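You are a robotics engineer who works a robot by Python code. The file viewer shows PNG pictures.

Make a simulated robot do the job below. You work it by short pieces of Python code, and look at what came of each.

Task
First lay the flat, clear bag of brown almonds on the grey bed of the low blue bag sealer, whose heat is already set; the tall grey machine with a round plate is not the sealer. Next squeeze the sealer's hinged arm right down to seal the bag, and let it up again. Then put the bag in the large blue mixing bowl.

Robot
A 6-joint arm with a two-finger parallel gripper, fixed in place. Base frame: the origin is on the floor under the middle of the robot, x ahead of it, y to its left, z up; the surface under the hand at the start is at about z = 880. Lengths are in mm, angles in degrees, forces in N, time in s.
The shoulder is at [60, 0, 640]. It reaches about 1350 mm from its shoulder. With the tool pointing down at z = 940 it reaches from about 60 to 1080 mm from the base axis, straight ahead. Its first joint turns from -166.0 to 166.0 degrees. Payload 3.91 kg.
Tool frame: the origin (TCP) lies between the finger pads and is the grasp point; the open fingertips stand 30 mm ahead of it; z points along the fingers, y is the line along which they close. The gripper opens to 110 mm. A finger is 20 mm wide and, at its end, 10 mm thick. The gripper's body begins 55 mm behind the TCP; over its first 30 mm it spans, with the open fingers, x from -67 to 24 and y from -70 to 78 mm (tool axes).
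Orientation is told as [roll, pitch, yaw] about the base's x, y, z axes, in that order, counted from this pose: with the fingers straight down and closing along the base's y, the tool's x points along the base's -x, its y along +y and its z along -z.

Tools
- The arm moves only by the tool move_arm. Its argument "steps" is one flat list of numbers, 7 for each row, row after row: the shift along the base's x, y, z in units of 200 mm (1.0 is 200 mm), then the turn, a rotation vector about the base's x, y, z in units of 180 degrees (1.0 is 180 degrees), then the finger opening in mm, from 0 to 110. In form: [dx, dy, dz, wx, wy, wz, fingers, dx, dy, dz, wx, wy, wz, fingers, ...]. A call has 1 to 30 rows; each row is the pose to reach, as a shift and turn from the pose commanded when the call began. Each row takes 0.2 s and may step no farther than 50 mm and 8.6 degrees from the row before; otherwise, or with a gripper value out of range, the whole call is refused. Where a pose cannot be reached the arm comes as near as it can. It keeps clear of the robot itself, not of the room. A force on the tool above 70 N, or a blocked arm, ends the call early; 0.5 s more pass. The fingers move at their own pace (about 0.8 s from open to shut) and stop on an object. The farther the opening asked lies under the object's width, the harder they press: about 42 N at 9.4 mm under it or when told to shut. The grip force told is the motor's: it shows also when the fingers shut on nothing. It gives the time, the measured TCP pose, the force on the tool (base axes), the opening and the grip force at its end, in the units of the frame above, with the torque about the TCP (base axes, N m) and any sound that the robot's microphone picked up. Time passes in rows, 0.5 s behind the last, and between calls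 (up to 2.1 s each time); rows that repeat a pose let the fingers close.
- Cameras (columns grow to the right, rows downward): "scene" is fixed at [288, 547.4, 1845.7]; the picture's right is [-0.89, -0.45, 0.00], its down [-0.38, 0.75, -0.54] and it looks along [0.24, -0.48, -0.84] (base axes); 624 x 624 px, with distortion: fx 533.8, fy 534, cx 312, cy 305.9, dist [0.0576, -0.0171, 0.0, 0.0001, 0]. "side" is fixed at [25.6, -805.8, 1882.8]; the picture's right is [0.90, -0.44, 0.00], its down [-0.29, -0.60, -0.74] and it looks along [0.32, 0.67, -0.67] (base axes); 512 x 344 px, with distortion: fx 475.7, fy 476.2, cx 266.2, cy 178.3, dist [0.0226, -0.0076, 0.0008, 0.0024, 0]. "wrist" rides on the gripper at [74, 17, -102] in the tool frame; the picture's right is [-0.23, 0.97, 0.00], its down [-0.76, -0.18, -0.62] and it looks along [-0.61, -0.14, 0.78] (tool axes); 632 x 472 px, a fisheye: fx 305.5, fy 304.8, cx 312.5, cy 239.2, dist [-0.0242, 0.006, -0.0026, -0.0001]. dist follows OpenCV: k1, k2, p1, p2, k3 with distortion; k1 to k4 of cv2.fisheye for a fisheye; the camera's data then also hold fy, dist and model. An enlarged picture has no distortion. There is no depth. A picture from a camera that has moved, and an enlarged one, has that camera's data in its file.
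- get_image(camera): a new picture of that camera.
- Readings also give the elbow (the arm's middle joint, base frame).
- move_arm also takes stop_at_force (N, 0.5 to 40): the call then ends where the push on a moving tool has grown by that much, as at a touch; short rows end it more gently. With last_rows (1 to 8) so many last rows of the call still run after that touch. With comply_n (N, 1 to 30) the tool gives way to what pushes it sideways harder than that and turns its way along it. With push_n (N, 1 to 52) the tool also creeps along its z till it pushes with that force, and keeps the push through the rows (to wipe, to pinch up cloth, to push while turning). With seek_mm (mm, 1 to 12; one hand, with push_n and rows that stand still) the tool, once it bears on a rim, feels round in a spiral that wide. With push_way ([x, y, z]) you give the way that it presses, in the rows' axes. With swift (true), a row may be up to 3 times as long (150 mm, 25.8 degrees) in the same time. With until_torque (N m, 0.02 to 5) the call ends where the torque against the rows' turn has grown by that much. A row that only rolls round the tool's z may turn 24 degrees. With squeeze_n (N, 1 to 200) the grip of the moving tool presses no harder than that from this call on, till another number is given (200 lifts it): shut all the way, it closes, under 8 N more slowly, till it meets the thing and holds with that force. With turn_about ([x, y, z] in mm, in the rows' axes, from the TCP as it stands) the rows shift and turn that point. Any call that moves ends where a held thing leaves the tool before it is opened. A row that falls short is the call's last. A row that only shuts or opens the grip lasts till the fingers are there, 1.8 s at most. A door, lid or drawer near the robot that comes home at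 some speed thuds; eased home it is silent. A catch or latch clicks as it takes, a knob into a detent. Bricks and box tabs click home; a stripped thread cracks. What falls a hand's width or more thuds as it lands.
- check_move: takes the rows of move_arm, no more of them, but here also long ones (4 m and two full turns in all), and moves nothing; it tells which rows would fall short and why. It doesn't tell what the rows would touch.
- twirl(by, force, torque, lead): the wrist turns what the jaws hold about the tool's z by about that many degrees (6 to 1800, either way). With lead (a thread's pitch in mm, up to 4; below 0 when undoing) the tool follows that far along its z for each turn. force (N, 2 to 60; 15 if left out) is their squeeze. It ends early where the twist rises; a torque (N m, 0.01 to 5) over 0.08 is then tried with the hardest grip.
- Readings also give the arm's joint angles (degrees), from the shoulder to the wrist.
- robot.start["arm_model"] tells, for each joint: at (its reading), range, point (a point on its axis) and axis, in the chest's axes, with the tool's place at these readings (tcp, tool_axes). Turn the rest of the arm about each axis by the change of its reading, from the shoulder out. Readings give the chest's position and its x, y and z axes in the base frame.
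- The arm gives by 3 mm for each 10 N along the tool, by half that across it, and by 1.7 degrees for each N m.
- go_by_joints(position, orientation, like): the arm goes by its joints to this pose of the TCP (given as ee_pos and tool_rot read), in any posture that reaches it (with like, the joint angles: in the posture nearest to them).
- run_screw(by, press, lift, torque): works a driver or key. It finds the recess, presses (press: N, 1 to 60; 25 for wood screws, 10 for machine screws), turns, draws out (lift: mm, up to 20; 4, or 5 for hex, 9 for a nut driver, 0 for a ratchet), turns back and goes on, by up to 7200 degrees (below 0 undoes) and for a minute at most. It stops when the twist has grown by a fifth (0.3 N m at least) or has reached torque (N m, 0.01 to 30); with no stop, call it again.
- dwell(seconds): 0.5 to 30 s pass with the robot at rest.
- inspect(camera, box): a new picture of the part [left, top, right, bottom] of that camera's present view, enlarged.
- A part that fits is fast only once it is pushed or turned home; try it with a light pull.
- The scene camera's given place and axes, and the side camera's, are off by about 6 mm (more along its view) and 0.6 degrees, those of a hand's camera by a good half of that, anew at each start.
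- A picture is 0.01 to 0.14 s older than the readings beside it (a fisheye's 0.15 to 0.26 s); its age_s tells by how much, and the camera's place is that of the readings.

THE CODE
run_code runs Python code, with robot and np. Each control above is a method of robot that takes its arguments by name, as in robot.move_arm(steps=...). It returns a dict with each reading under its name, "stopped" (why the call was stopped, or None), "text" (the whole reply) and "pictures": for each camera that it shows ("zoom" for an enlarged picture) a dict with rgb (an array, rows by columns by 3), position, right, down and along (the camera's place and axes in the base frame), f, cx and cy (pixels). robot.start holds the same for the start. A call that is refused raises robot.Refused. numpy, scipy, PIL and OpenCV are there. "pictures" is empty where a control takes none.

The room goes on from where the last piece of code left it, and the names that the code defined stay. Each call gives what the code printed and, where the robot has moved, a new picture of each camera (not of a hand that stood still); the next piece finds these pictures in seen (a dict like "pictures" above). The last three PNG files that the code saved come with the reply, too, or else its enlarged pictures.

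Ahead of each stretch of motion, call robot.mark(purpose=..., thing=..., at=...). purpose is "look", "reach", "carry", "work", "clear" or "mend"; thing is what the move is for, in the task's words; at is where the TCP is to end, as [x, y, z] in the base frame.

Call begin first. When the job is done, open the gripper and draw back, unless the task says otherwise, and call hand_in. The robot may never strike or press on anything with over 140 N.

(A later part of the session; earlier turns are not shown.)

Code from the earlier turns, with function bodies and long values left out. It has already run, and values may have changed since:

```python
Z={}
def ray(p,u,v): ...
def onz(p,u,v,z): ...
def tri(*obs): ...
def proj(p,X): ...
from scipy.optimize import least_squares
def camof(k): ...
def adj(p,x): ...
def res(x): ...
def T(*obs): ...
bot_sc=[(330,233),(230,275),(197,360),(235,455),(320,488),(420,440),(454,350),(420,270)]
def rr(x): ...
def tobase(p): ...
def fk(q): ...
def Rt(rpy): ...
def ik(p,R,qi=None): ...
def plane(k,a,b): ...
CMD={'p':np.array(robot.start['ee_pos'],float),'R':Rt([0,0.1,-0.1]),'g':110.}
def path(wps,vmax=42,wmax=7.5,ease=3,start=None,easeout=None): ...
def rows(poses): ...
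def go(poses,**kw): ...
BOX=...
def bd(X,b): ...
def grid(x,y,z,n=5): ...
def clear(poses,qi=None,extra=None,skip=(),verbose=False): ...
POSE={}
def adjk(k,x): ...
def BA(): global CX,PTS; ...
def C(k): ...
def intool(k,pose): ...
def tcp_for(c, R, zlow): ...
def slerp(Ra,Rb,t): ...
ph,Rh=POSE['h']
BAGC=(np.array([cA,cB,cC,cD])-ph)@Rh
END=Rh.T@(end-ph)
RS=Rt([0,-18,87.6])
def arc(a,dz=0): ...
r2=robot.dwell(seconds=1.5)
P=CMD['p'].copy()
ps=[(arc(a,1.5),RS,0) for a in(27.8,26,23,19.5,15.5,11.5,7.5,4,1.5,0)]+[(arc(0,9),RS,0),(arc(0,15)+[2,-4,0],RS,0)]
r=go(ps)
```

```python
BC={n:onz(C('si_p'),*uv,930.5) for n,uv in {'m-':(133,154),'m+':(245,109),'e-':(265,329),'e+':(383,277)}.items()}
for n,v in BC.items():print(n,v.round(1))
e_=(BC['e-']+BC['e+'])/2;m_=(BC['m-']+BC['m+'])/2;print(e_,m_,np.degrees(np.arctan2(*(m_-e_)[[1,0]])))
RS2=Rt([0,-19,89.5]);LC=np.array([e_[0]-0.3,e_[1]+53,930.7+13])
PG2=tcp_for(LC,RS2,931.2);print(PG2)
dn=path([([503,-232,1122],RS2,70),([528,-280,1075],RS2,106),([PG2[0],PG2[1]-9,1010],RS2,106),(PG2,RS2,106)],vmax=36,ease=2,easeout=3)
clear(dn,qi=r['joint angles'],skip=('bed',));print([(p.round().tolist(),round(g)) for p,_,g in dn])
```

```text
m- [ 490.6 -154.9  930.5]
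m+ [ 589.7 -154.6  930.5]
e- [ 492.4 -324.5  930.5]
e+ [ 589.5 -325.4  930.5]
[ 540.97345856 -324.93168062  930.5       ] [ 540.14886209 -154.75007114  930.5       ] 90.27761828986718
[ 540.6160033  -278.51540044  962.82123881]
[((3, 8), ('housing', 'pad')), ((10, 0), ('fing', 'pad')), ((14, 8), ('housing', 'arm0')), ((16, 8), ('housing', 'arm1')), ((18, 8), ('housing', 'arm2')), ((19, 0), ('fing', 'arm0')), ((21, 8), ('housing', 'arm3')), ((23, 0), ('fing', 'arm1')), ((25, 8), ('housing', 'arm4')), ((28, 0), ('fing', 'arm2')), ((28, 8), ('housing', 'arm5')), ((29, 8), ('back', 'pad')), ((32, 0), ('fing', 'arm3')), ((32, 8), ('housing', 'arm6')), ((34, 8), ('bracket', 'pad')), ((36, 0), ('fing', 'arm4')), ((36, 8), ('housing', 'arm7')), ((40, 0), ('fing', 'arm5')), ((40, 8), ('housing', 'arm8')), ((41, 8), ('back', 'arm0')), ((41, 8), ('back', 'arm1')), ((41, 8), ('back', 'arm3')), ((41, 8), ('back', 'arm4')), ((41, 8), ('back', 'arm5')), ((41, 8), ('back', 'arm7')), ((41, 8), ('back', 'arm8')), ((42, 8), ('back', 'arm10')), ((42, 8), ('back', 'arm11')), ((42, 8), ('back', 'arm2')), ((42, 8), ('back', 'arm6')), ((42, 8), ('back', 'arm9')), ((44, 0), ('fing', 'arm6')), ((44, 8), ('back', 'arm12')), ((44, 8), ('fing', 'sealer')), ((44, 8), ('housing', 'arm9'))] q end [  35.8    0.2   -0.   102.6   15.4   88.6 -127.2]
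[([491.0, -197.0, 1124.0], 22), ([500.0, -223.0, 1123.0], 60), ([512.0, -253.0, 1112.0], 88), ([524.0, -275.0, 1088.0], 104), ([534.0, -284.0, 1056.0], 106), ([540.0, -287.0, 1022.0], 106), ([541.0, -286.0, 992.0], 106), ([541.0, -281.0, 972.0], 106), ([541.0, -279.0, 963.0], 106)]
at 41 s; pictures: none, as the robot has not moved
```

```python
robot.mark(purpose='reach',thing='bag of almonds',at=[float(x) for x in PG2.round()])
r=go(dn)
ok=(not r['stopped']) and abs(r['ft_force'][2])<4 and r['gripper_width']>100
if ok: r=go([(PG2,RS2,0)],squeeze_n=8)
POSE['q']=(np.array(r['ee_pos'],float),Rt(r['tool_rot']))
Z['wr_q']=robot.inspect(camera='wrist',box=[160,40,460,320])['pictures']['zoom']
```

```text
time: 43.7
ee_pos: [539.8, -278.8, 962.4]
tool_rot: [0.0, -19.0, 89.5]
ft_force: [1.1, -0.8, 3.6]
moment: [-0.03, 0.19, 0.08]
gripper_width: 106.1
grasp_force: 0.1
joint angles: [35.8, -0.3, 0.0, 103.0, 15.3, 88.4, -127.3]
elbow: [92.8, -25.4, 1231.3]
joints allow a turn about the tool's z of: [300.0, -40.0]
chest position: [63.3, -0.4, 639.6]
chest axes: [[1.0, -0.0001, -0.0025], [0.0001, 1.0, 0.0012], [0.0025, -0.0012, 1.0]]
time: 45.4
ee_pos: [539.8, -278.7, 962.5]
tool_rot: [-0.1, -18.7, 89.7]
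ft_force: [1.4, -1.2, 4.8]
mean force: [0.39, -0.14, 4.1]
moment: [-0.06, 0.11, 0.04]
gripper_width: 91.3
grasp_force: 4.1
joint angles: [35.8, -0.4, 0.0, 103.1, 15.2, 88.2, -127.4]
elbow: [95.4, -25.3, 1235.5]
joints allow a turn about the tool's z of: [300.0, -40.0]
chest position: [63.3, -0.3, 639.6]
chest axes: [[1.0, 0.0001, -0.0025], [-0.0001, 1.0, 0.0011], [0.0025, -0.0011, 1.0]]
at 45 s; pictures: scene, wrist, side, 110_zoom.png
```

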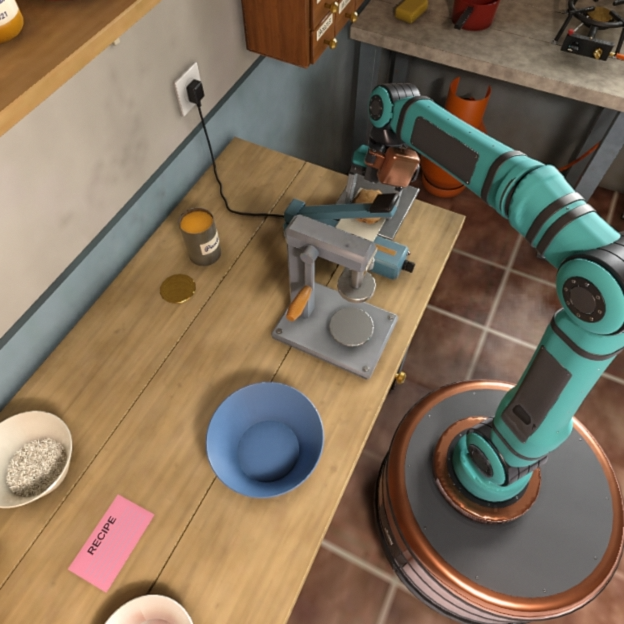

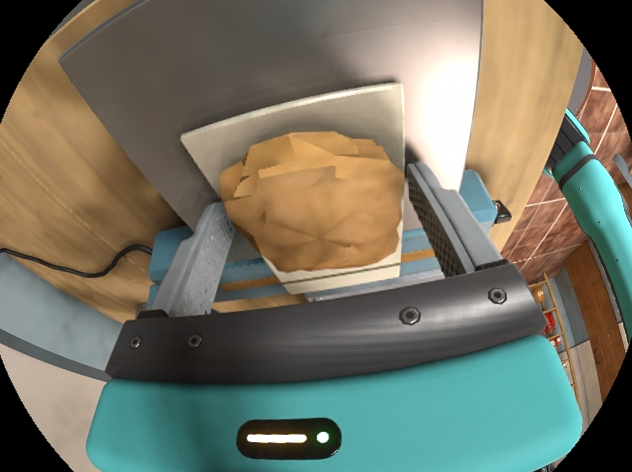

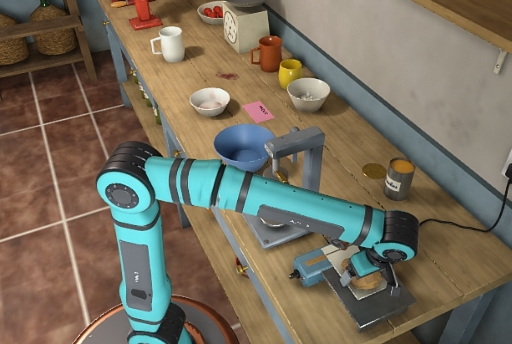

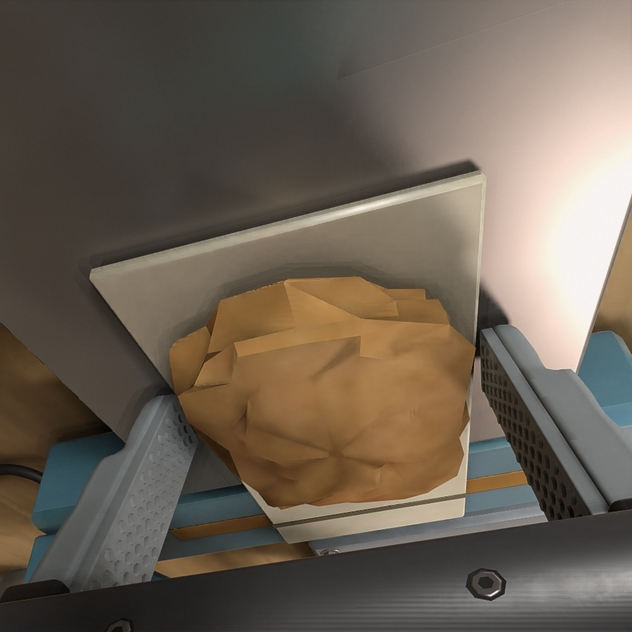

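```python
robot.mark(purpose='mend',thing='bag of almonds',at=[541,-279,966])
PG3=PG2+[0,0,3.5]
r=go([(PG2+[0,0,0.5],RS2,100),(PG2+[0,0,2],RS2,100),(PG3,RS2,100)])
r=go([(PG3,RS2,0)])
POSE['r']=(np.array(r['ee_pos'],float),Rt(r['tool_rot']))
Z['wr_r']=robot.inspect(camera='wrist',box=[160,40,460,320])['pictures']['zoom']
```

```text
time: 47.5
ee_pos: [540.0, -279.2, 963.3]
tool_rot: [-0.1, -19.0, 89.6]
ft_force: [0.4, -0.6, 0.2]
moment: [-0.02, -0.01, 0.04]
gripper_width: 99.6
grasp_force: 0.1
joint angles: [35.8, -0.3, 0.0, 102.7, 15.3, 88.7, -127.3]
elbow: [95.0, -22.2, 1233.0]
joints allow a turn about the tool's z of: [300.0, -40.0]
chest position: [63.4, -0.3, 639.6]
chest axes: [[1.0, 0.0, -0.0026], [0.0, 1.0, 0.0011], [0.0026, -0.0011, 1.0]]
time: 48.5
ee_pos: [540.0, -279.0, 962.9]
tool_rot: [-0.2, -18.7, 89.7]
ft_force: [-0.7, 0.4, 0.9]
mean force: [0.02, -0.03, 0.46]
moment: [0.0, -0.08, 0.01]
gripper_width: 92.3
grasp_force: 3.9
joint angles: [35.7, -0.4, 0.0, 102.8, 15.2, 88.5, -127.3]
elbow: [94.1, -24.3, 1233.9]
joints allow a turn about the tool's z of: [300.0, -40.0]
chest position: [63.3, -0.3, 639.6]
chest axes: [[1.0, 0.0, -0.0025], [0.0, 1.0, 0.0011], [0.0025, -0.0011, 1.0]]
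at 48 s; pictures: scene, wrist, side, 114_zoom.png
```

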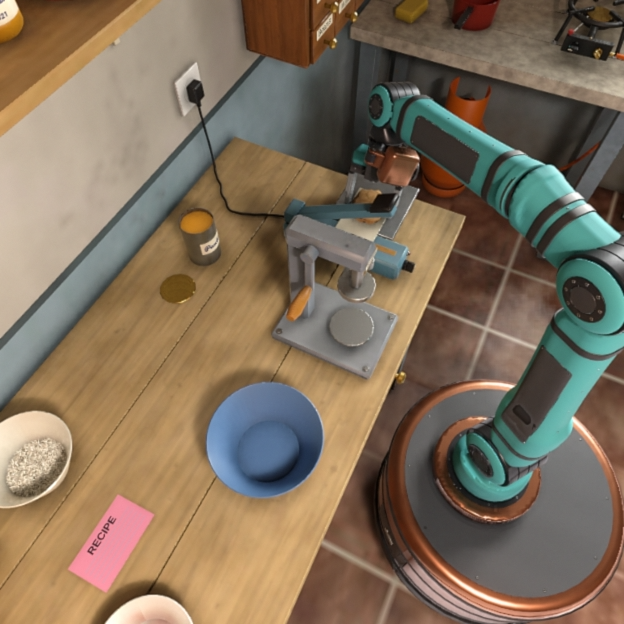

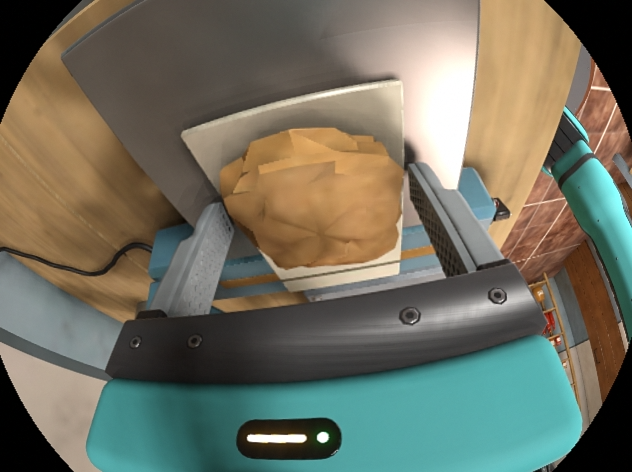

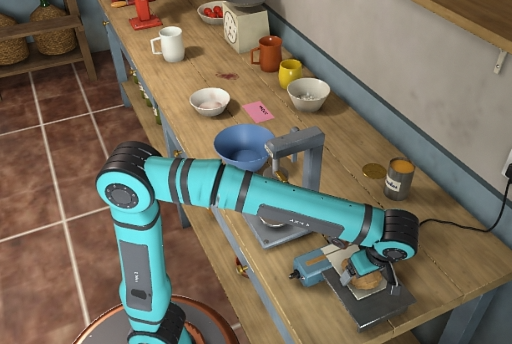

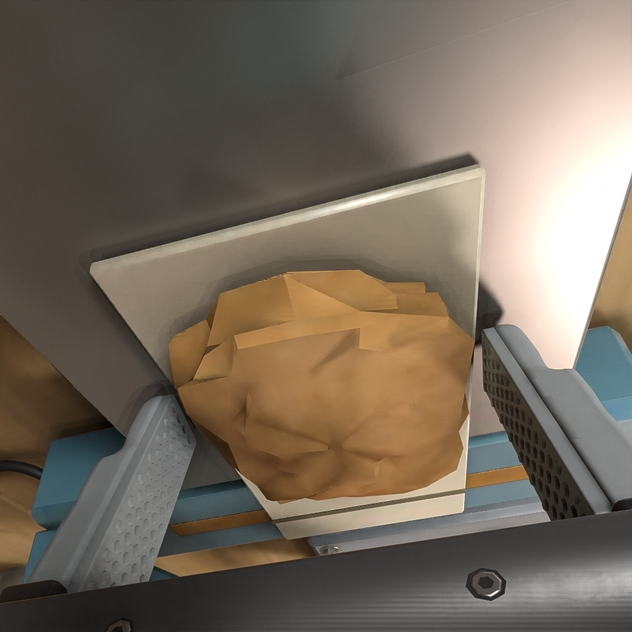

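```python
PG4=PG3+[0,0,4]
r=go([(PG3,RS2,100),(PG3+[0,0,2],RS2,100),(PG4,RS2,100)])
r=go([(PG4,RS2,0)])
POSE['s']=(np.array(r['ee_pos'],float),Rt(r['tool_rot']))
Z['wr_s']=robot.inspect(camera='wrist',box=[160,40,460,320])['pictures']['zoom']
```

```text
time: 49.5
ee_pos: [541.0, -279.2, 967.3]
tool_rot: [-0.1, -18.7, 89.7]
ft_force: [0.3, -0.1, -0.3]
moment: [-0.02, -0.02, 0.0]
gripper_width: 100.2
grasp_force: 0.1
joint angles: [35.8, -0.4, 0.0, 102.4, 15.2, 88.9, -127.2]
elbow: [94.1, -24.3, 1233.9]
joints allow a turn about the tool's z of: [300.0, -40.0]
chest position: [63.4, -0.3, 639.6]
chest axes: [[1.0, 0.0, -0.0026], [0.0, 1.0, 0.0011], [0.0026, -0.0011, 1.0]]
time: 50.9
ee_pos: [539.8, -278.2, 969.6]
tool_rot: [-0.4, -19.0, 89.8]
ft_force: [-1.1, 1.0, 5.4]
mean force: [-0.11, 0.18, 0.77]
moment: [0.03, -0.25, 0.02]
gripper_width: 83.4
grasp_force: 4.4
joint angles: [36.0, -0.4, 0.0, 102.3, 15.6, 89.1, -127.5]
elbow: [94.1, -24.3, 1233.9]
joints allow a turn about the tool's z of: [300.0, -40.0]
chest position: [63.2, -0.3, 639.6]
chest axes: [[1.0, 0.0, -0.0023], [0.0, 1.0, 0.0011], [0.0023, -0.0011, 1.0]]
at 51 s; pictures: scene, wrist, side, 118_zoom.png
```

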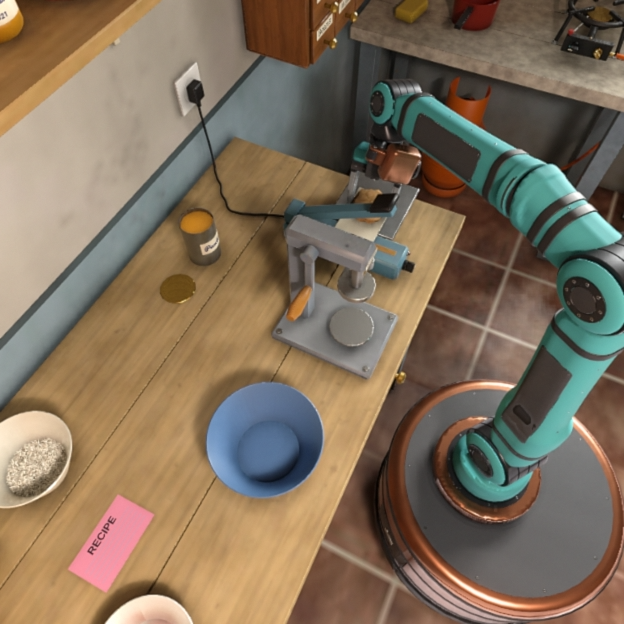

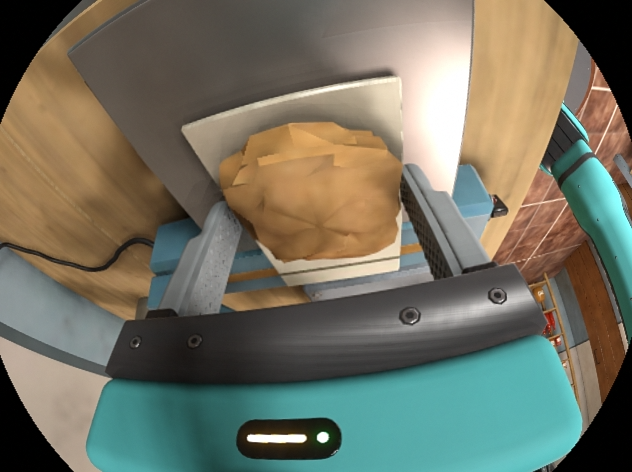

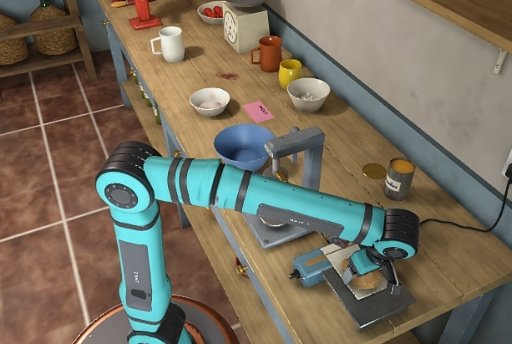

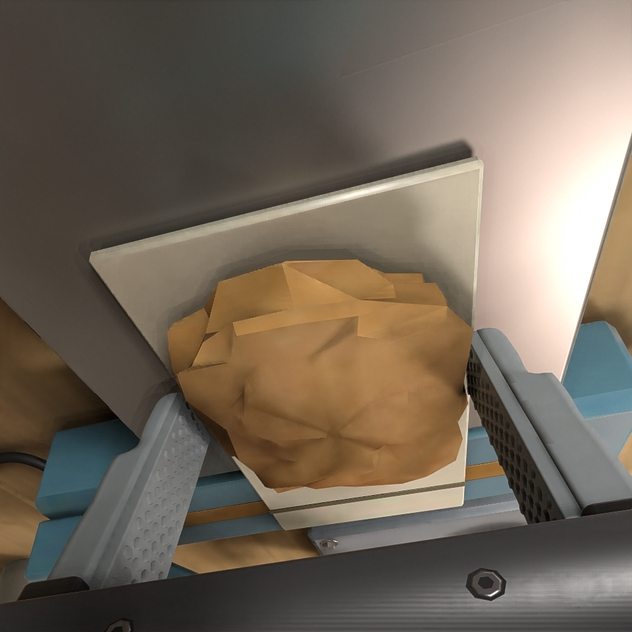

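```python
low=PG4[2]-30*np.cos(np.radians(19))-10*np.sin(np.radians(19))
c0=PG4+RS2[:,2]*18;print(low,c0)
ps=[]
for t in(.04,.14,.3,.48,.66,.82,.94,1):
    R=Rt([0,-(19-14*t),89.5]);ps.append((tcp_for(c0+[0,-58*t,0],R,low),R,0))
Pe,Re=ps[-1][0],ps[-1][1]
ps+=[(Pe+[0,-dy,z],Re,0) for dy,z in((0,2),(1,7),(3,14),(5,20),(6,23))]
clear(ps,qi=r['joint angles'],skip=('bed',))
robot.mark(purpose='carry',thing='bag of almonds',at=[487,306,945])
r=go(ps)
POSE['t']=(np.array(r['ee_pos'],float),Rt(r['tool_rot']));print(CMD['p'])
Z['wr_t']=robot.inspect(camera='wrist',box=[160,20,460,320])['pictures']['zoom']
Z['si_t']=robot.inspect(camera='side',box=[290,220,440,330])['pictures']['zoom']
Z['sc_t']=robot.inspect(camera='scene',box=[300,110,440,250])['pictures']['zoom']
```

```text
938.7 [ 540.66714278 -272.6553968   953.30190445]
[((4, 0), ('housing', 'pad')), ((18, 0), ('housing', 'arm0')), ((21, 0), ('housing', 'arm1')), ((24, 0), ('housing', 'arm2')), ((27, 0), ('housing', 'arm3')), ((31, 0), ('back', 'pad')), ((31, 0), ('housing', 'arm4')), ((34, 1), ('housing', 'arm5')), ((38, 2), ('housing', 'arm6')), ((39, 1), ('bracket', 'pad')), ((41, 2), ('housing', 'arm7')), ((42, 0), ('back', 'arm0')), ((42, 0), ('back', 'arm1')), ((42, 0), ('back', 'arm3')), ((42, 0), ('back', 'arm4')), ((42, 0), ('back', 'arm5')), ((42, 0), ('back', 'arm7')), ((43, 0), ('back', 'arm2')), ((43, 0), ('back', 'arm6')), ((43, 0), ('back', 'arm8')), ((44, 0), ('back', 'arm9')), ((44, 3), ('housing', 'arm8'))] q end [  36.6    0.4    0.    98.1    4.1   84.4 -126.6]
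time: 54.1
ee_pos: [539.1, -338.8, 990.8]
tool_rot: [-0.2, -5.1, 89.7]
ft_force: [0.3, -0.3, -2.4]
moment: [-0.02, 0.0, 0.0]
gripper_width: 75.3
grasp_force: 6.1
joint angles: [36.7, -0.1, 0.0, 98.7, 4.2, 84.2, -127.1]
elbow: [98.3, -28.8, 1234.3]
joints allow a turn about the tool's z of: [300.0, -40.0]
chest position: [63.4, -0.4, 639.6]
chest axes: [[1.0, 0.0, -0.0027], [0.0, 1.0, 0.0013], [0.0027, -0.0013, 1.0]]
[ 540.6548085  -338.06876555  992.45739837]
at 54 s; pictures: scene, wrist, side, 121_zoom.png, 122_zoom.png, 123_zoom.png
```

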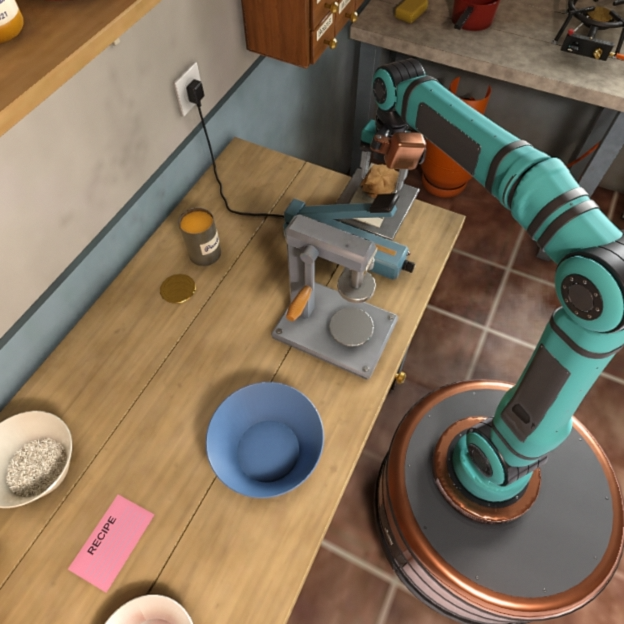

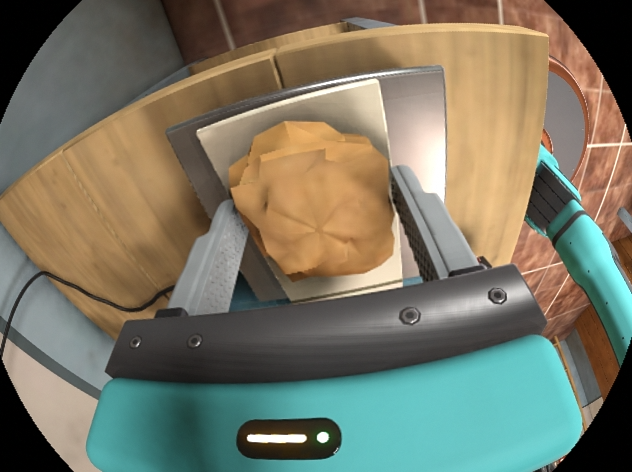

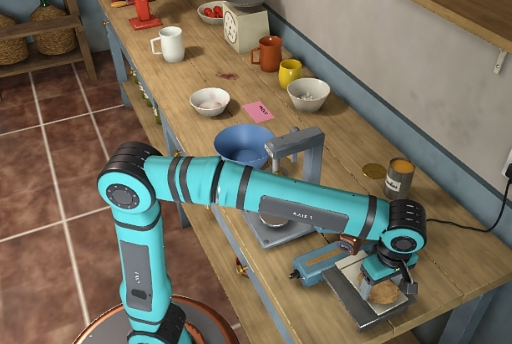

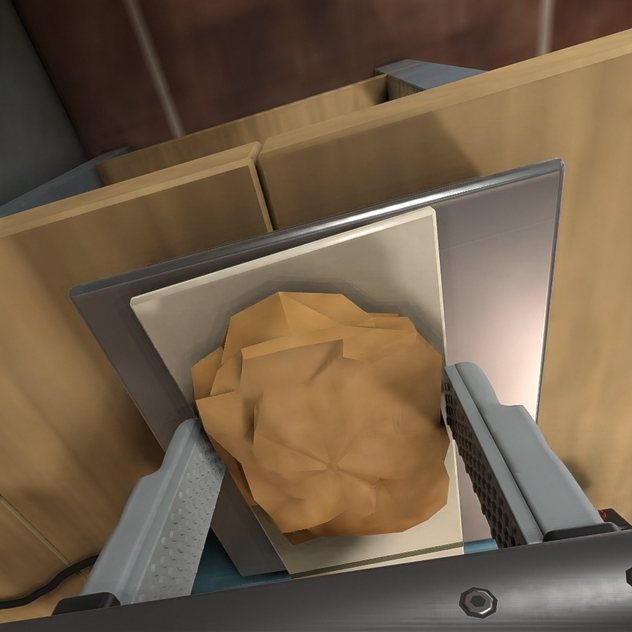

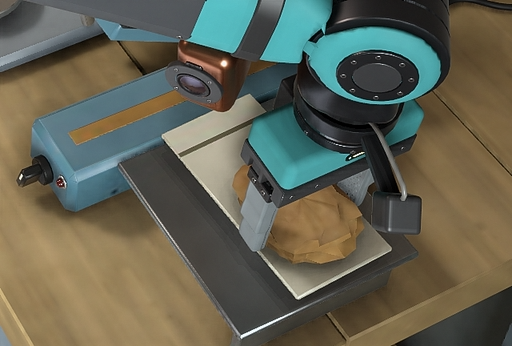

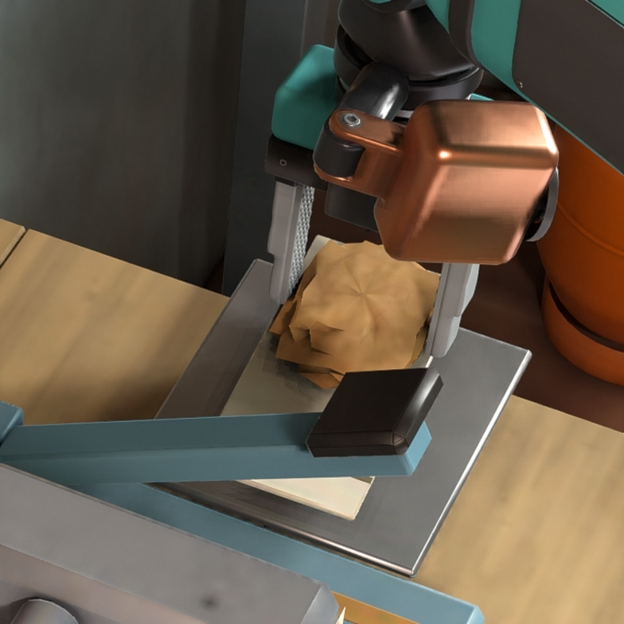

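```python
pt,Rt_=POSE['t']
e1=T(('wr_t',436,213),('si_t',297,297));e2=T(('wr_t',131,302),('si_t',392,247),('sc_t',318,236));m1=T(('si_t',162,135),('sc_t',353,517));pole=T(('wr_t',332,466),('sc_t',361,293))
print(e1,e2,m1,pole,onz(C('si_t'),250,95,m1[0][2]))
print('tool', Rt_.T@((e1[0]+e2[0])/2-pt),Rt_.T@(m1[0]-pt),Rt_.T@(pole[0]-pt))
print('before',END,BAGC,Rh.T@(np.array([840.8,252.6,920.7])-ph))
```

```text
(array([ 499.8, -388.2,  954.9]), [1.0, 1.0]) (array([ 584.6, -385.1,  954.5]), [1.6, 1.8, 0.5]) (array([ 495.7, -218.6,  946. ]), [0.1, 0.1]) (array([ 540.2, -332.8,  976.3]), [1.0, 1.0]) [ 580.26964908 -215.56793073  946.        ]
tool [50.85282855 -3.23980689 31.71649381] [-115.51368922   44.22148869   55.13336142] [-4.69293393 -1.01628501 14.98010467]
before [55.78762497 -2.23772218 26.03797226] [[-114.23486455  -37.87486145   48.68586776]
 [-110.06535417   47.27064249   48.53827531]
 [  58.20881734   40.19246374   25.3599969 ]
 [  53.36643261  -44.66790809   26.71594761]] [-3.95954702 -0.86663709 13.69017632]
at 54 s; pictures: none, as the robot has not moved
```

```python
obs={'wr_c_bag':('c',[(99,296),(289,528)],[(470,204),(450,503)]),'wr_e':('e',[(62,314),(314,527)],[(466,149),(495,487)]),'wr_f':('f',[(57,303),(303,527)],[(464,150),(481,491)]),
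'wr_j':('j',[(87,264),(301,537)],[(456,146),(468,505)]),'wr_q':('q',[(90,277),(289,543)],[(486,179),(464,514)]),'wr_r':('r',[(90,271),(286,539)],[(485,174),(464,511)]),'wr_s':('s',[(90,260),(283,529)],[(483,165),(464,507)])}
for k,(pn,a,b) in obs.items():
    p=C(k);t,R=POSE[pn];z0=p['position'][2]-90
    L=np.mean([np.linalg.norm(onz(p,*s[0],z0)-onz(p,*s[1],z0)) for s in(a,b)]);z=p['position'][2]-90*169.7/L
    lowc=t[2]+30*R[2,2]-10*abs(R[2,0]);e=[onz(p,*s[0],z) for s in(a,b)]
    print(k,'film z',round(z,1),'low corner over film',round(lowc-z,1),'width',np.linalg.norm(e[0]-e[1]).round(1),'end in tool',(R.T@((e[0]+e[1])/2-t)).round(1))
for k,pn,a,b in(('wr_g','g',(97,272),(448,155)),('wr_h','h',(100,271),(446,155)),('wr_t','t',(131,302),(436,213))):
    p=intool(k,pn)
    for w in(83,85,87):
        ra,rb=ray(p,*a),ray(p,*b);z=30
        f=lambda z:[o+d*(z-o[2])/d[2] for o,d in(ra,rb)]
        s=least_squares(lambda z:np.linalg.norm(np.subtract(*f(z[0])))-w,[30]).x[0];print(k,w,np.mean(f(s),0).round(1))
```

```text
wr_c_bag film z 880.8 low corner over film 3.4 width 86.1 end in tool [50.1 -0.1 15. ]
wr_e film z 880.8 low corner over film 2.5 width 94.9 end in tool [55.6 -5.2 11.3]
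wr_f film z 879.6 low corner over film 5.3 width 93.0 end in tool [57.6 -4.3 13.6]
wr_j film z 929.3 low corner over film 4.5 width 86.8 end in tool [58.7 -3.1 18.7]
wr_q film z 929.2 low corner over film 1.7 width 91.9 end in tool [51.5  1.1 17.7]
wr_r film z 928.1 low corner over film 3.2 width 92.2 end in tool [52.1  0.5 19.1]
wr_s film z 929.7 low corner over film 8.3 width 92.7 end in tool [55.2  1.6 23.2]
wr_g 83 [58.3 -0.9 20.8]
wr_g 85 [57.9 -1.4 23.7]
wr_g 87 [57.4 -1.8 26.6]
wr_h 83 [56.9 -0.5 23.7]
wr_h 85 [56.5 -1.  26.6]
wr_h 87 [56.  -1.5 29.5]
wr_t 83 [52.3 -2.7 30.9]
wr_t 85 [51.7 -3.1 34. ]
wr_t 87 [51.1 -3.6 37.1]
at 54 s; pictures: none, as the robot has not moved
```

```python
P=CMD['p'].copy();R=CMD['R'].copy()
robot.mark(purpose='mend',thing='bag of almonds',at=[541,-335,965])
r=go([(P+[0,0,-d],R,g) for d,g in((4,0),(11,0),(17,0),(20,0),(21,0),(21,90),(21,90))])
P=CMD['p'].copy()
r=go([(P+[0,dy,-d],R,90) for dy,d in((1.5,1.5),(3,3.5),(3,5.5),(3,7.5),(3,9.5),(3,11))],stop_at_force=5);print(P,CMD['p'])
POSE['u']=(np.array(r['ee_pos'],float),Rt(r['tool_rot']))
Z['wr_u']=robot.inspect(camera='wrist',box=[160,20,460,320])['pictures']['zoom']
Z['si_u']=robot.inspect(camera='side',box=[320,245,430,325])['pictures']['zoom']
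```

```text
time: 55.8
ee_pos: [540.9, -337.3, 968.7]
tool_rot: [-0.2, -4.8, 89.8]
ft_force: [0.2, -0.5, -0.2]
mean force: [-0.16, 0.41, 0.31]
moment: [-0.01, 0.01, 0.01]
gripper_width: 90.4
grasp_force: 0.1
joint angles: [36.6, 0.0, 0.0, 100.8, 4.1, 81.7, -127.1]
elbow: [98.3, -28.8, 1234.3]
joints allow a turn about the tool's z of: [300.0, -40.0]
chest position: [63.4, -0.4, 639.6]
chest axes: [[1.0, 0.0, -0.0026], [0.0, 1.0, 0.0012], [0.0026, -0.0012, 1.0]]
time: 57.4
ee_pos: [541.0, -335.3, 963.6]
tool_rot: [-0.1, -4.7, 89.9]
ft_force: [-0.3, -0.9, 1.6]
moment: [-0.03, 0.08, -0.04]
gripper_width: 90.5
grasp_force: 0.5
joint angles: [36.4, 0.0, 0.0, 101.3, 4.0, 81.3, -126.8]
elbow: [98.3, -28.8, 1234.3]
joints allow a turn about the tool's z of: [300.0, -40.0]
chest position: [63.3, -0.3, 639.6]
chest axes: [[1.0, 0.0, -0.0025], [0.0001, 1.0, 0.0012], [0.0025, -0.0012, 1.0]]
stopped in row 5: the force on the tool changed by as much as was asked; the commanded pose now lies on the row's line, as far along as the tool got
[ 540.6548085  -338.06876555  971.45739837] [ 541.  -335.3  963.6]
at 57 s; pictures: scene, wrist, side, 127_zoom.png, 128_zoom.png
```

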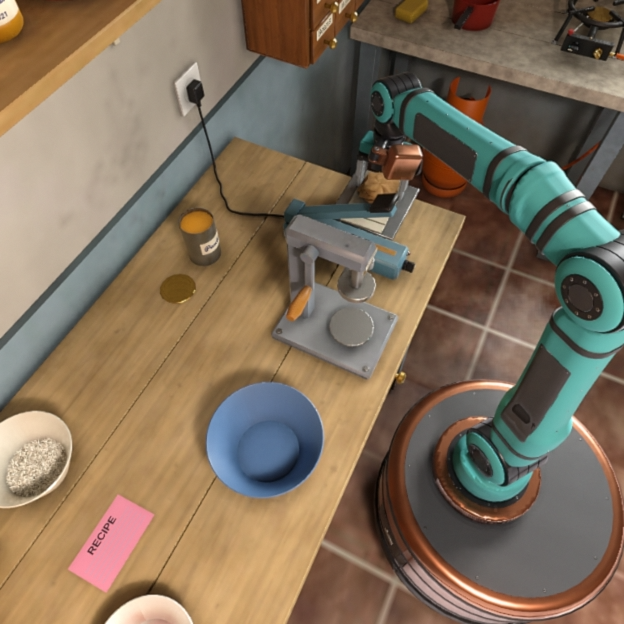

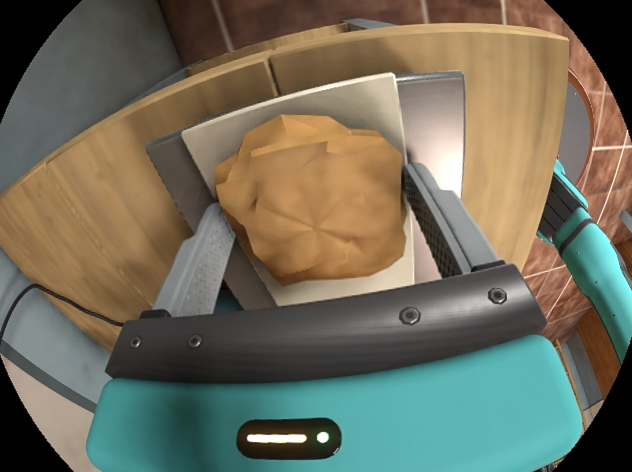

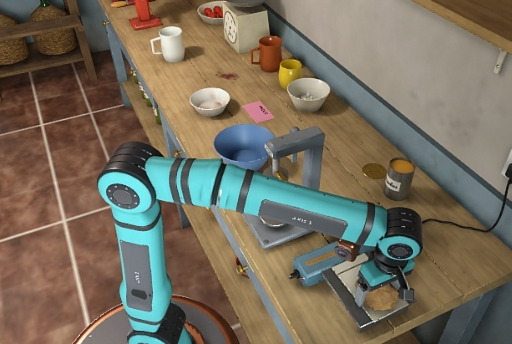

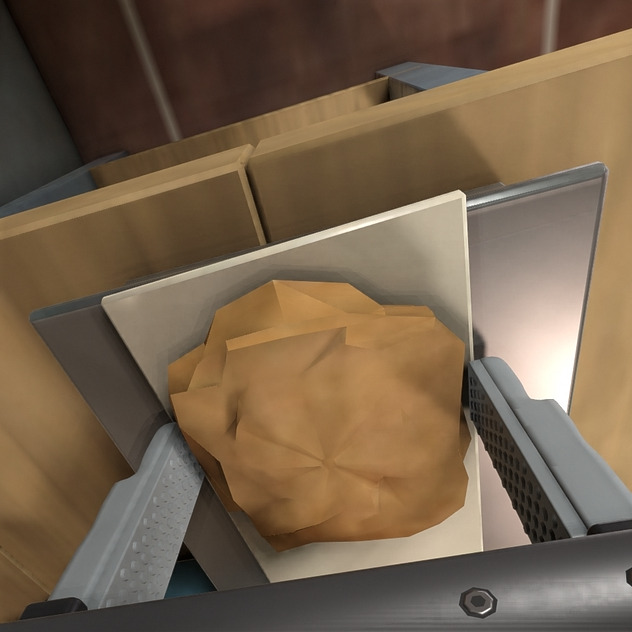

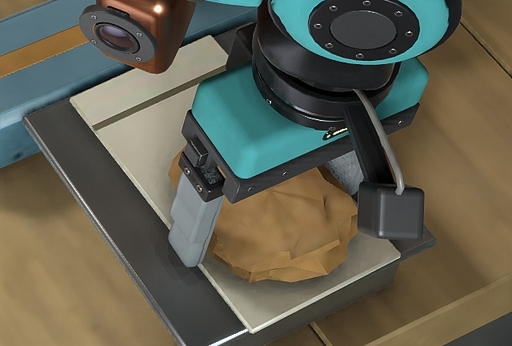

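```python
P=CMD['p'].copy();R=CMD['R'].copy()
r=go([(P,R,0)]*5)
POSE['v']=(np.array(r['ee_pos'],float),Rt(r['tool_rot']))
Z['wr_v']=robot.inspect(camera='wrist',box=[160,20,460,320])['pictures']['zoom']
```

```text
time: 59.6
ee_pos: [541.0, -335.1, 963.9]
tool_rot: [0.0, -4.7, 89.9]
ft_force: [-0.3, 0.0, 2.2]
mean force: [0.04, 0.04, 1.55]
moment: [0.0, -0.08, 0.03]
gripper_width: 77.8
grasp_force: 5.7
joint angles: [36.3, 0.0, 0.0, 101.3, 3.9, 81.4, -126.8]
elbow: [98.3, -28.8, 1234.3]
joints allow a turn about the tool's z of: [300.0, -40.0]
chest position: [63.3, -0.4, 639.6]
chest axes: [[1.0, 0.0, -0.0026], [0.0, 1.0, 0.0012], [0.0026, -0.0012, 1.0]]
at 60 s; pictures: scene, wrist, side, 131_zoom.png
```

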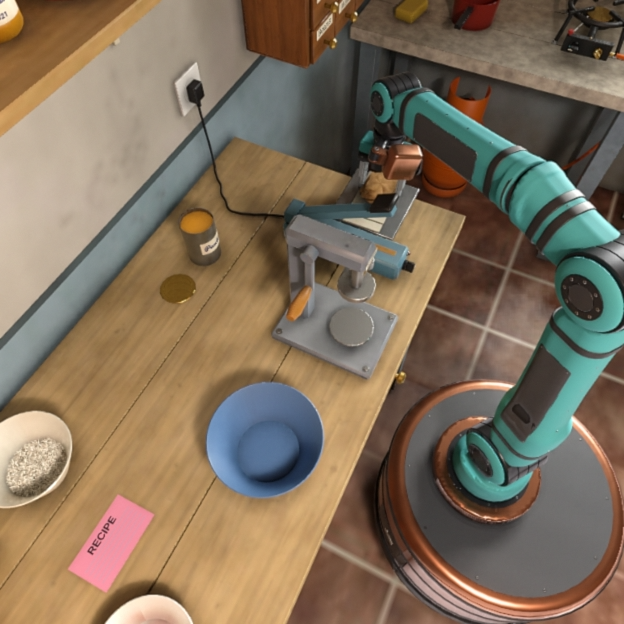

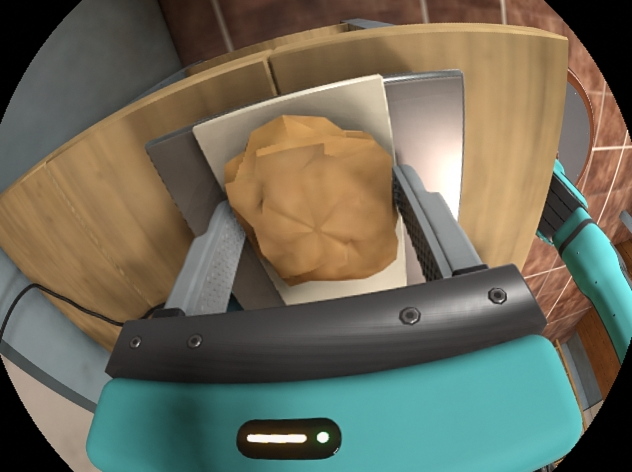

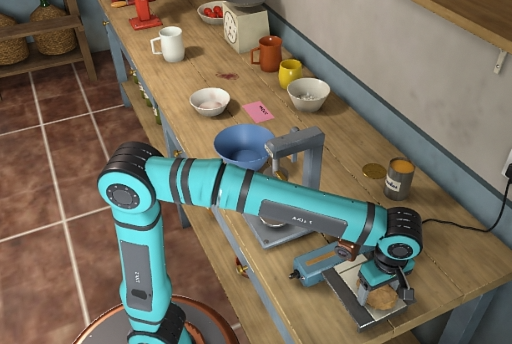

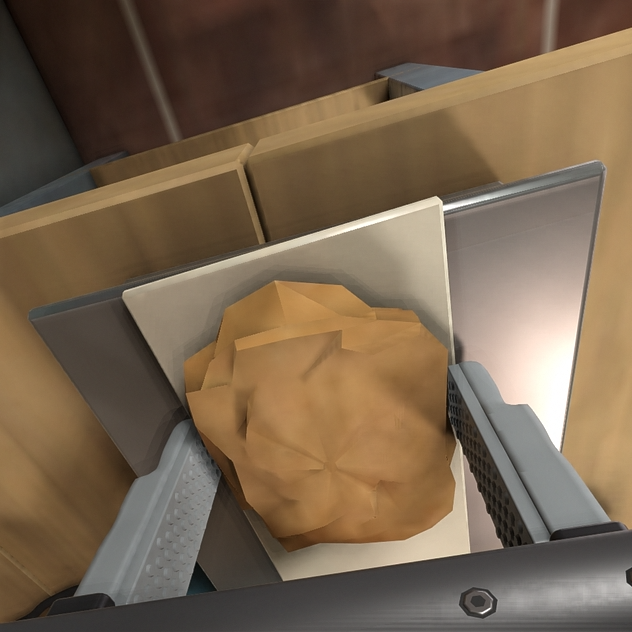

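```python
robot.mark(purpose='carry',thing='bag of almonds',at=[487,306,945])
r=go([(P+[0,-dy,z],R,0) for dy,z in((0,3),(1,9),(3,17),(5,25),(6,30))])
POSE['w']=(np.array(r['ee_pos'],float),Rt(r['tool_rot']))
Z['wr_w']=robot.inspect(camera='wrist',box=[160,20,460,320])['pictures']['zoom']
Z['si_w']=robot.inspect(camera='side',box=[290,220,440,330])['pictures']['zoom']
Z['sc_w']=robot.inspect(camera='scene',box=[300,110,440,250])['pictures']['zoom']
```

```text
time: 61.0
ee_pos: [540.1, -341.0, 994.3]
tool_rot: [0.0, -4.7, 89.9]
ft_force: [-0.9, 0.4, -2.2]
moment: [-0.03, -0.01, -0.01]
gripper_width: 77.7
grasp_force: 4.8
joint angles: [36.7, 0.1, 0.0, 98.1, 3.8, 84.5, -127.0]
elbow: [99.4, -27.5, 1231.5]
joints allow a turn about the tool's z of: [300.0, -40.0]
chest position: [63.4, -0.4, 639.6]
chest axes: [[1.0, 0.0, -0.0027], [0.0, 1.0, 0.0013], [0.0027, -0.0013, 1.0]]
at 61 s; pictures: scene, wrist, side, 134_zoom.png, 135_zoom.png, 136_zoom.png
```

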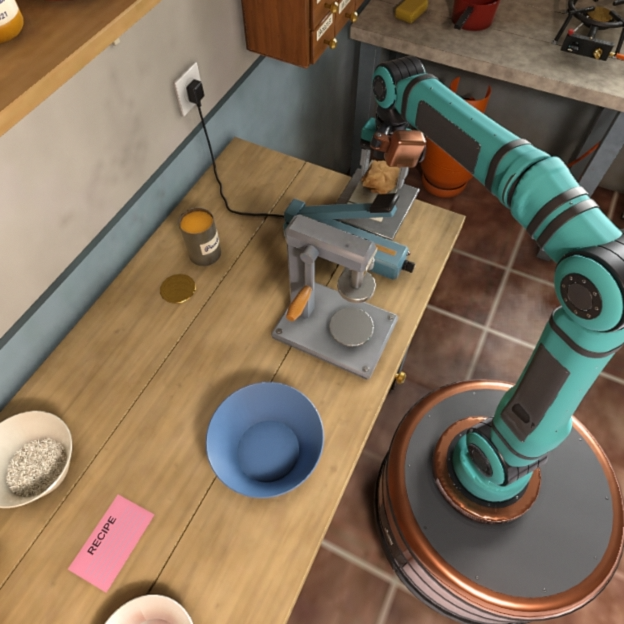

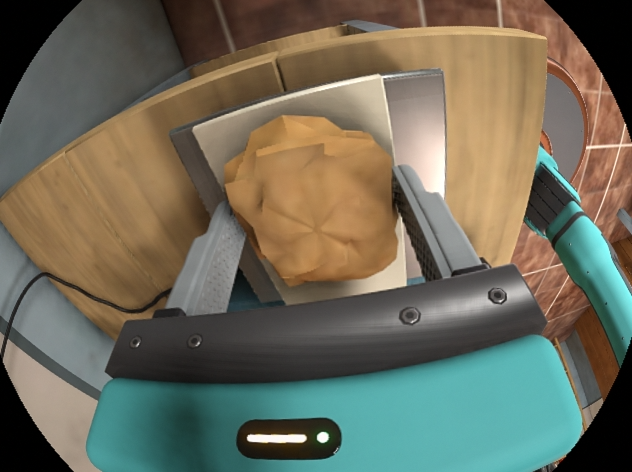

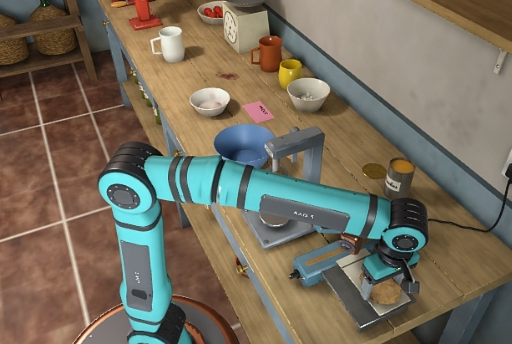

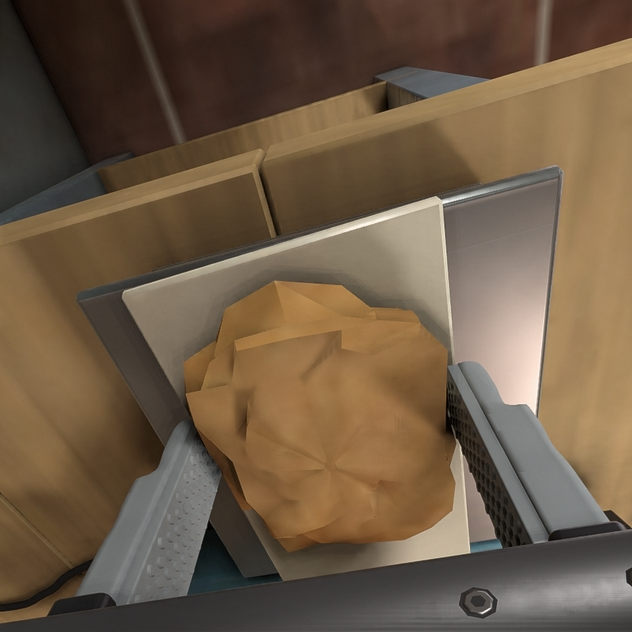

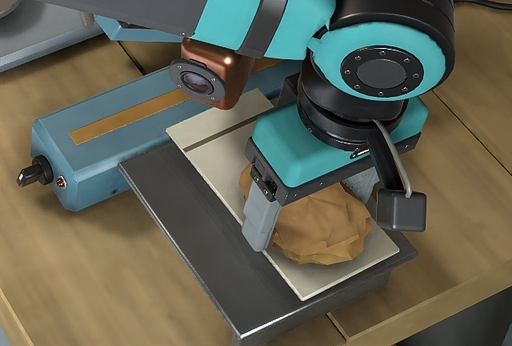

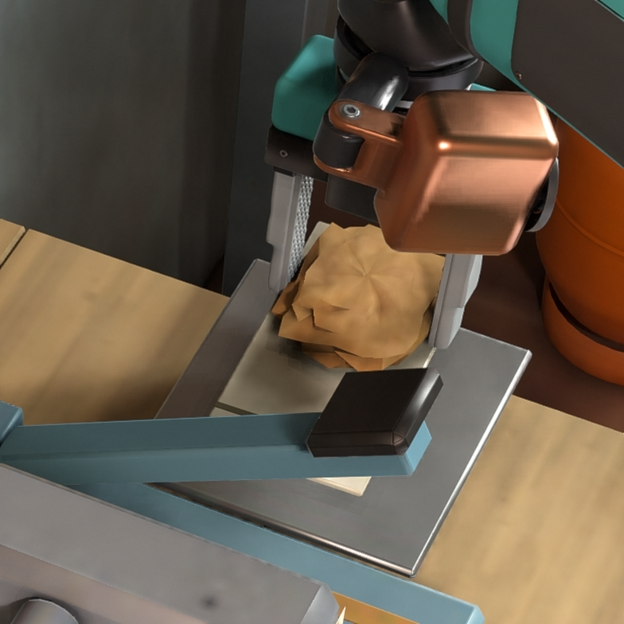

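```python
pw_,Rw=POSE['w']
e1=T(('wr_w',443,203),('si_w',303,298));e2=T(('wr_w',123,296),('si_w',398,249),('sc_w',319,222));m1=T(('si_w',166,129),('sc_w',361,492));m2=onz(C('si_w'),256,88,m1[0][2]);print(e1,e2,m1,m2)
e1,e2,m1=e1[0],e2[0],m1[0]
BAGC=(np.array([m2,m1,e1,e2])-pw_)@Rw;print(BAGC.round(1))
END=(BAGC[2]+BAGC[3])/2;MOUTH=(BAGC[0]+BAGC[1])/2
bx=(MOUTH-END)/np.linalg.norm(MOUTH-END);by=BAGC[2]-BAGC[3];by-=bx*(by@bx);by/=np.linalg.norm(by);bz=np.cross(bx,by);print(bx,by,bz)
BAG=np.array([END+a*bx+b*by+c*bz for a in np.linspace(0,170,9) for b in np.linspace(-49,49,5) for c in(0,-4)])
# bowl: refit with the present cameras
s2=least_squares(rr,[490,308,960,100]);print('rim',s2.x.round(1))
P_=np.array([onz(C('sc_bowl'),u,v,884) for u,v in bot_sc]);print('floor',least_squares(lambda x:np.hypot(P_[:,0]-x[0],P_[:,1]-x[1])-x[2],[490,308,56]).x.round(1))
BOWL=s2.x.copy();BOX['bowl']=([388,208,876],[590,410,962])
YB=58;RB=Rt([0,-33,YB]);hd=np.array([np.cos(np.radians(YB)),np.sin(np.radians(YB)),0])
PE=np.array([BOWL[0],BOWL[1],0])-26*hd+[0,0,889];PBW=PE-RB@END;print('place',PBW.round(1),'mouth',(PBW+RB@MOUTH).round(1))
PH=PBW+[0,0,75]
wps=[([540,-352,1075],Rt([0,-7,87]),0),([525,-290,1195],Rt([0,-14,78]),0),([505,-110,1252],Rt([0,-22,66]),0),([492,110,1250],Rt([0,-27,60]),0),([484,255,1165],Rt([0,-31,58]),0),(PH,RB,0)]
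ps=path(wps,vmax=42,ease=3);print(len(ps))
clear(ps,qi=r['joint angles'],extra=BAG,verbose=True,skip=('bed',))
```

```text
(array([ 498.9, -393.6,  963. ]), [0.2, 0.2]) (array([ 585.5, -389.7,  958.9]), [1.6, 1.0, 0.8]) (array([ 494.8, -223.6,  959.6]), [0.3, 0.3]) [ 580.52188045 -220.30554471  959.6       ]
[[-117.5  -40.2   44.5]
 [-114.1   45.5   44.2]
 [  55.1   41.1   26.9]
 [  51.4  -45.5   31.3]]
[-0.99554993  0.02848219  0.08982818] [ 0.02412303  0.99849534 -0.04924568] [-0.09109565 -0.04685961 -0.99473904]
rim [490.2 307.9 958.5  99.3]
floor [491.5 308.3  56.2]
place [489.8 311.4 942.4] mouth [551.8 415.7 968.3]
26
0 [ 541. -345. 1005.] [  37.    1.    0.   96.    4.   86. -127.]
1 [ 541. -349. 1028.] [  38.    1.   -0.   94.    4.   88. -127.]
2 [ 540. -352. 1063.] [  38.    1.    0.   90.    5.   93. -126.]
3 [ 538. -348. 1104.] [  38.    2.    0.   85.    7.   98. -123.]
4 [ 534. -332. 1142.] [  38.    1.   -0.   82.    9.  102. -120.]
5 [ 529. -309. 1176.] [  37.    0.   -0.   79.   11.  106. -115.]
6 [ 523. -279. 1203.] [  36.   -1.   -0.   78.   14.  108. -109.]
7 [ 518. -242. 1222.] [  34.   -3.    0.   78.   17.  109. -103.]
8 [ 514. -204. 1236.] [ 32.  -5.   0.  79.  19. 109. -97.]
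9 [ 510. -164. 1246.] [ 29.  -7.   0.  80.  21. 108. -91.]
10 [ 506. -123. 1252.] [ 25.  -9.   0.  82.  23. 107. -85.]
11 [ 503.  -82. 1252.] [ 21. -11.  -0.  83.  24. 105. -79.]
12 [ 500.  -41. 1252.] [ 16. -13.   0.  85.  24. 102. -73.]
13 [ 498.    0. 1252.] [ 11. -14.   0.  86.  24. 100. -67.]
14 [ 496.   42. 1251.] [  5. -15.  -0.  87.  23.  97. -62.]
15 [ 493.   83. 1250.] [ -0. -16.   0.  88.  23.  94. -56.]
16 [ 491.  124. 1249.] [ -6. -16.  -0.  89.  22.  90. -50.]
17 [ 489.  163. 1236.] [-12. -17.  -0.  91.  21.  86. -45.]
18 [ 486.  199. 1216.] [-17. -17.   0.  93.  19.  81. -41.]
19 [ 485.  231. 1190.] [-21. -17.  -0.  96.  18.  77. -38.]
20 [ 484.  259. 1160.] [-25. -17.  -0. 100.  17.  71. -35.]
21 [ 485.  280. 1124.] [-27. -17.   0. 104.  17.  66. -34.]
22 [ 486.  296. 1086.] [-29. -17.   0. 108.  17.  61. -34.]
23 [ 488.  306. 1052.] [-30. -17.   0. 111.  18.  57. -34.]
24 [ 489.  310. 1029.] [-30. -16.   0. 113.  18.  55. -35.]
25 [ 490.  311. 1017.] [-30. -16.  -0. 114.  18.  53. -35.]
[((0, 25), ('bag', 'bowl')), ((18, 16), ('bag', 'hub')), ((21, 3), ('bag', 'pad')), ((23, 15), ('bag', 'presshead')), ((25, 25), ('fing', 'bowl')), ((27, 15), ('bag', 'presscol')), ((33, 0), ('bag', 'arm16')), ((33, 0), ('bag', 'arm17')), ((35, 0), ('bag', 'arm15')), ((35, 0), ('bag', 'arm18')), ((36, 0), ('bag', 'arm14')), ((36, 3), ('bag', 'arm3')), ((37, 1), ('bag', 'arm13')), ((37, 3), ('bag', 'arm2')), ((37, 3), ('bag', 'arm4')), ((37, 16), ('bag', 'lever')), ((38, 0), ('bag', 'arm19')), ((38, 0), ('bag', 'sealer')), ((38, 1), ('bag', 'arm10')), ((38, 1), ('bag', 'arm11')), ((38, 1), ('bag', 'arm12')), ((39, 1), ('bag', 'arm9')), ((39, 2), ('bag', 'arm5')), ((39, 2), ('bag', 'arm6')), ((39, 2), ('bag', 'arm7')), ((39, 2), ('bag', 'arm8')), ((40, 3), ('bag', 'arm1')),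 ((43, 0), ('bag', 'arm20'))] q end [-30.2 -16.   -0.  114.3  18.5  53.3 -35.1]
at 61 s; pictures: none, as the robot has not moved
```

```python
RB=Rt([0,-35,YB]);PBW=np.array([BOWL[0]+0.5,BOWL[1],945.])+0.5*hd;PH=PBW+[0,0,65]
wps=[([540,-355,1075],Rt([0,-8,87]),0),([525,-295,1198],Rt([0,-16,78]),0),([505,-110,1262],Rt([0,-23,66]),0),([492,125,1262],Rt([0,-27,60]),0),([488,275,1165],Rt([0,-32,58]),0),(PH,RB,0)]
ps=path(wps,vmax=42,ease=3);print(len(ps))
clear(ps,qi=r['joint angles'],extra=BAG,skip=('bed','bowl'))
c=robot.check_move(steps=rows(ps));print(c['text'])
if 'every row' in c['text']:
    robot.mark(purpose='carry',thing='bag of almonds',at=[float(x) for x in PBW.round()])
    r=go(ps)
    POSE['x']=(np.array(r['ee_pos'],float),Rt(r['tool_rot']))
    Z['wr_x']=robot.inspect(camera='wrist',box=[100,0,520,320])['pictures']['zoom']
    Z['si_x']=robot.inspect(camera='side',box=[180,70,330,190])['pictures']['zoom']
    Z['sc_x']=robot.inspect(camera='scene',box=[170,350,350,530])['pictures']['zoom']
```

```text
27
[((24, 3), ('bag', 'pad')), ((32, 16), ('bag', 'hub')), ((33, 0), ('bag', 'arm16')), ((33, 0), ('bag', 'arm17')), ((35, 0), ('bag', 'arm15')), ((35, 0), ('bag', 'arm18')), ((35, 15), ('bag', 'presshead')), ((37, 0), ('bag', 'arm14')), ((37, 15), ('bag', 'presscol')), ((38, 0), ('bag', 'arm13')), ((39, 0), ('bag', 'arm19')), ((39, 0), ('bag', 'sealer')), ((39, 1), ('bag', 'arm10')), ((39, 1), ('bag', 'arm11')), ((39, 1), ('bag', 'arm12')), ((39, 3), ('bag', 'arm3')), ((40, 1), ('bag', 'arm9')), ((40, 3), ('bag', 'arm2')), ((40, 3), ('bag', 'arm4')), ((41, 2), ('bag', 'arm5')), ((42, 2), ('bag', 'arm6')), ((42, 2), ('bag', 'arm7')), ((42, 2), ('bag', 'arm8')), ((43, 3), ('bag', 'arm1')), ((44, 0), ('bag', 'arm20'))] q end [-29.4 -16.5   0.  115.9  20.7  51.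  -37.5]
every row is in reach
time: 67.6
ee_pos: [489.2, 307.0, 1009.9]
tool_rot: [0.1, -35.1, 57.8]
ft_force: [0.2, 0.0, -1.5]
moment: [-0.02, 0.01, -0.01]
gripper_width: 77.7
grasp_force: 4.8
joint angles: [-29.8, -16.9, 0.0, 115.9, 20.2, 50.9, -36.5]
elbow: [-51.0, -62.9, 1219.3]
joints allow a turn about the tool's z of: [210.0, -130.0]
chest position: [61.1, -0.7, 639.6]
chest axes: [[1.0, 0.0, -0.0016], [0.0, 1.0, -0.0004], [0.0016, 0.0004, 1.0]]
at 68 s; pictures: scene, wrist, side, 140_zoom.png, 141_zoom.png, 142_zoom.png
```

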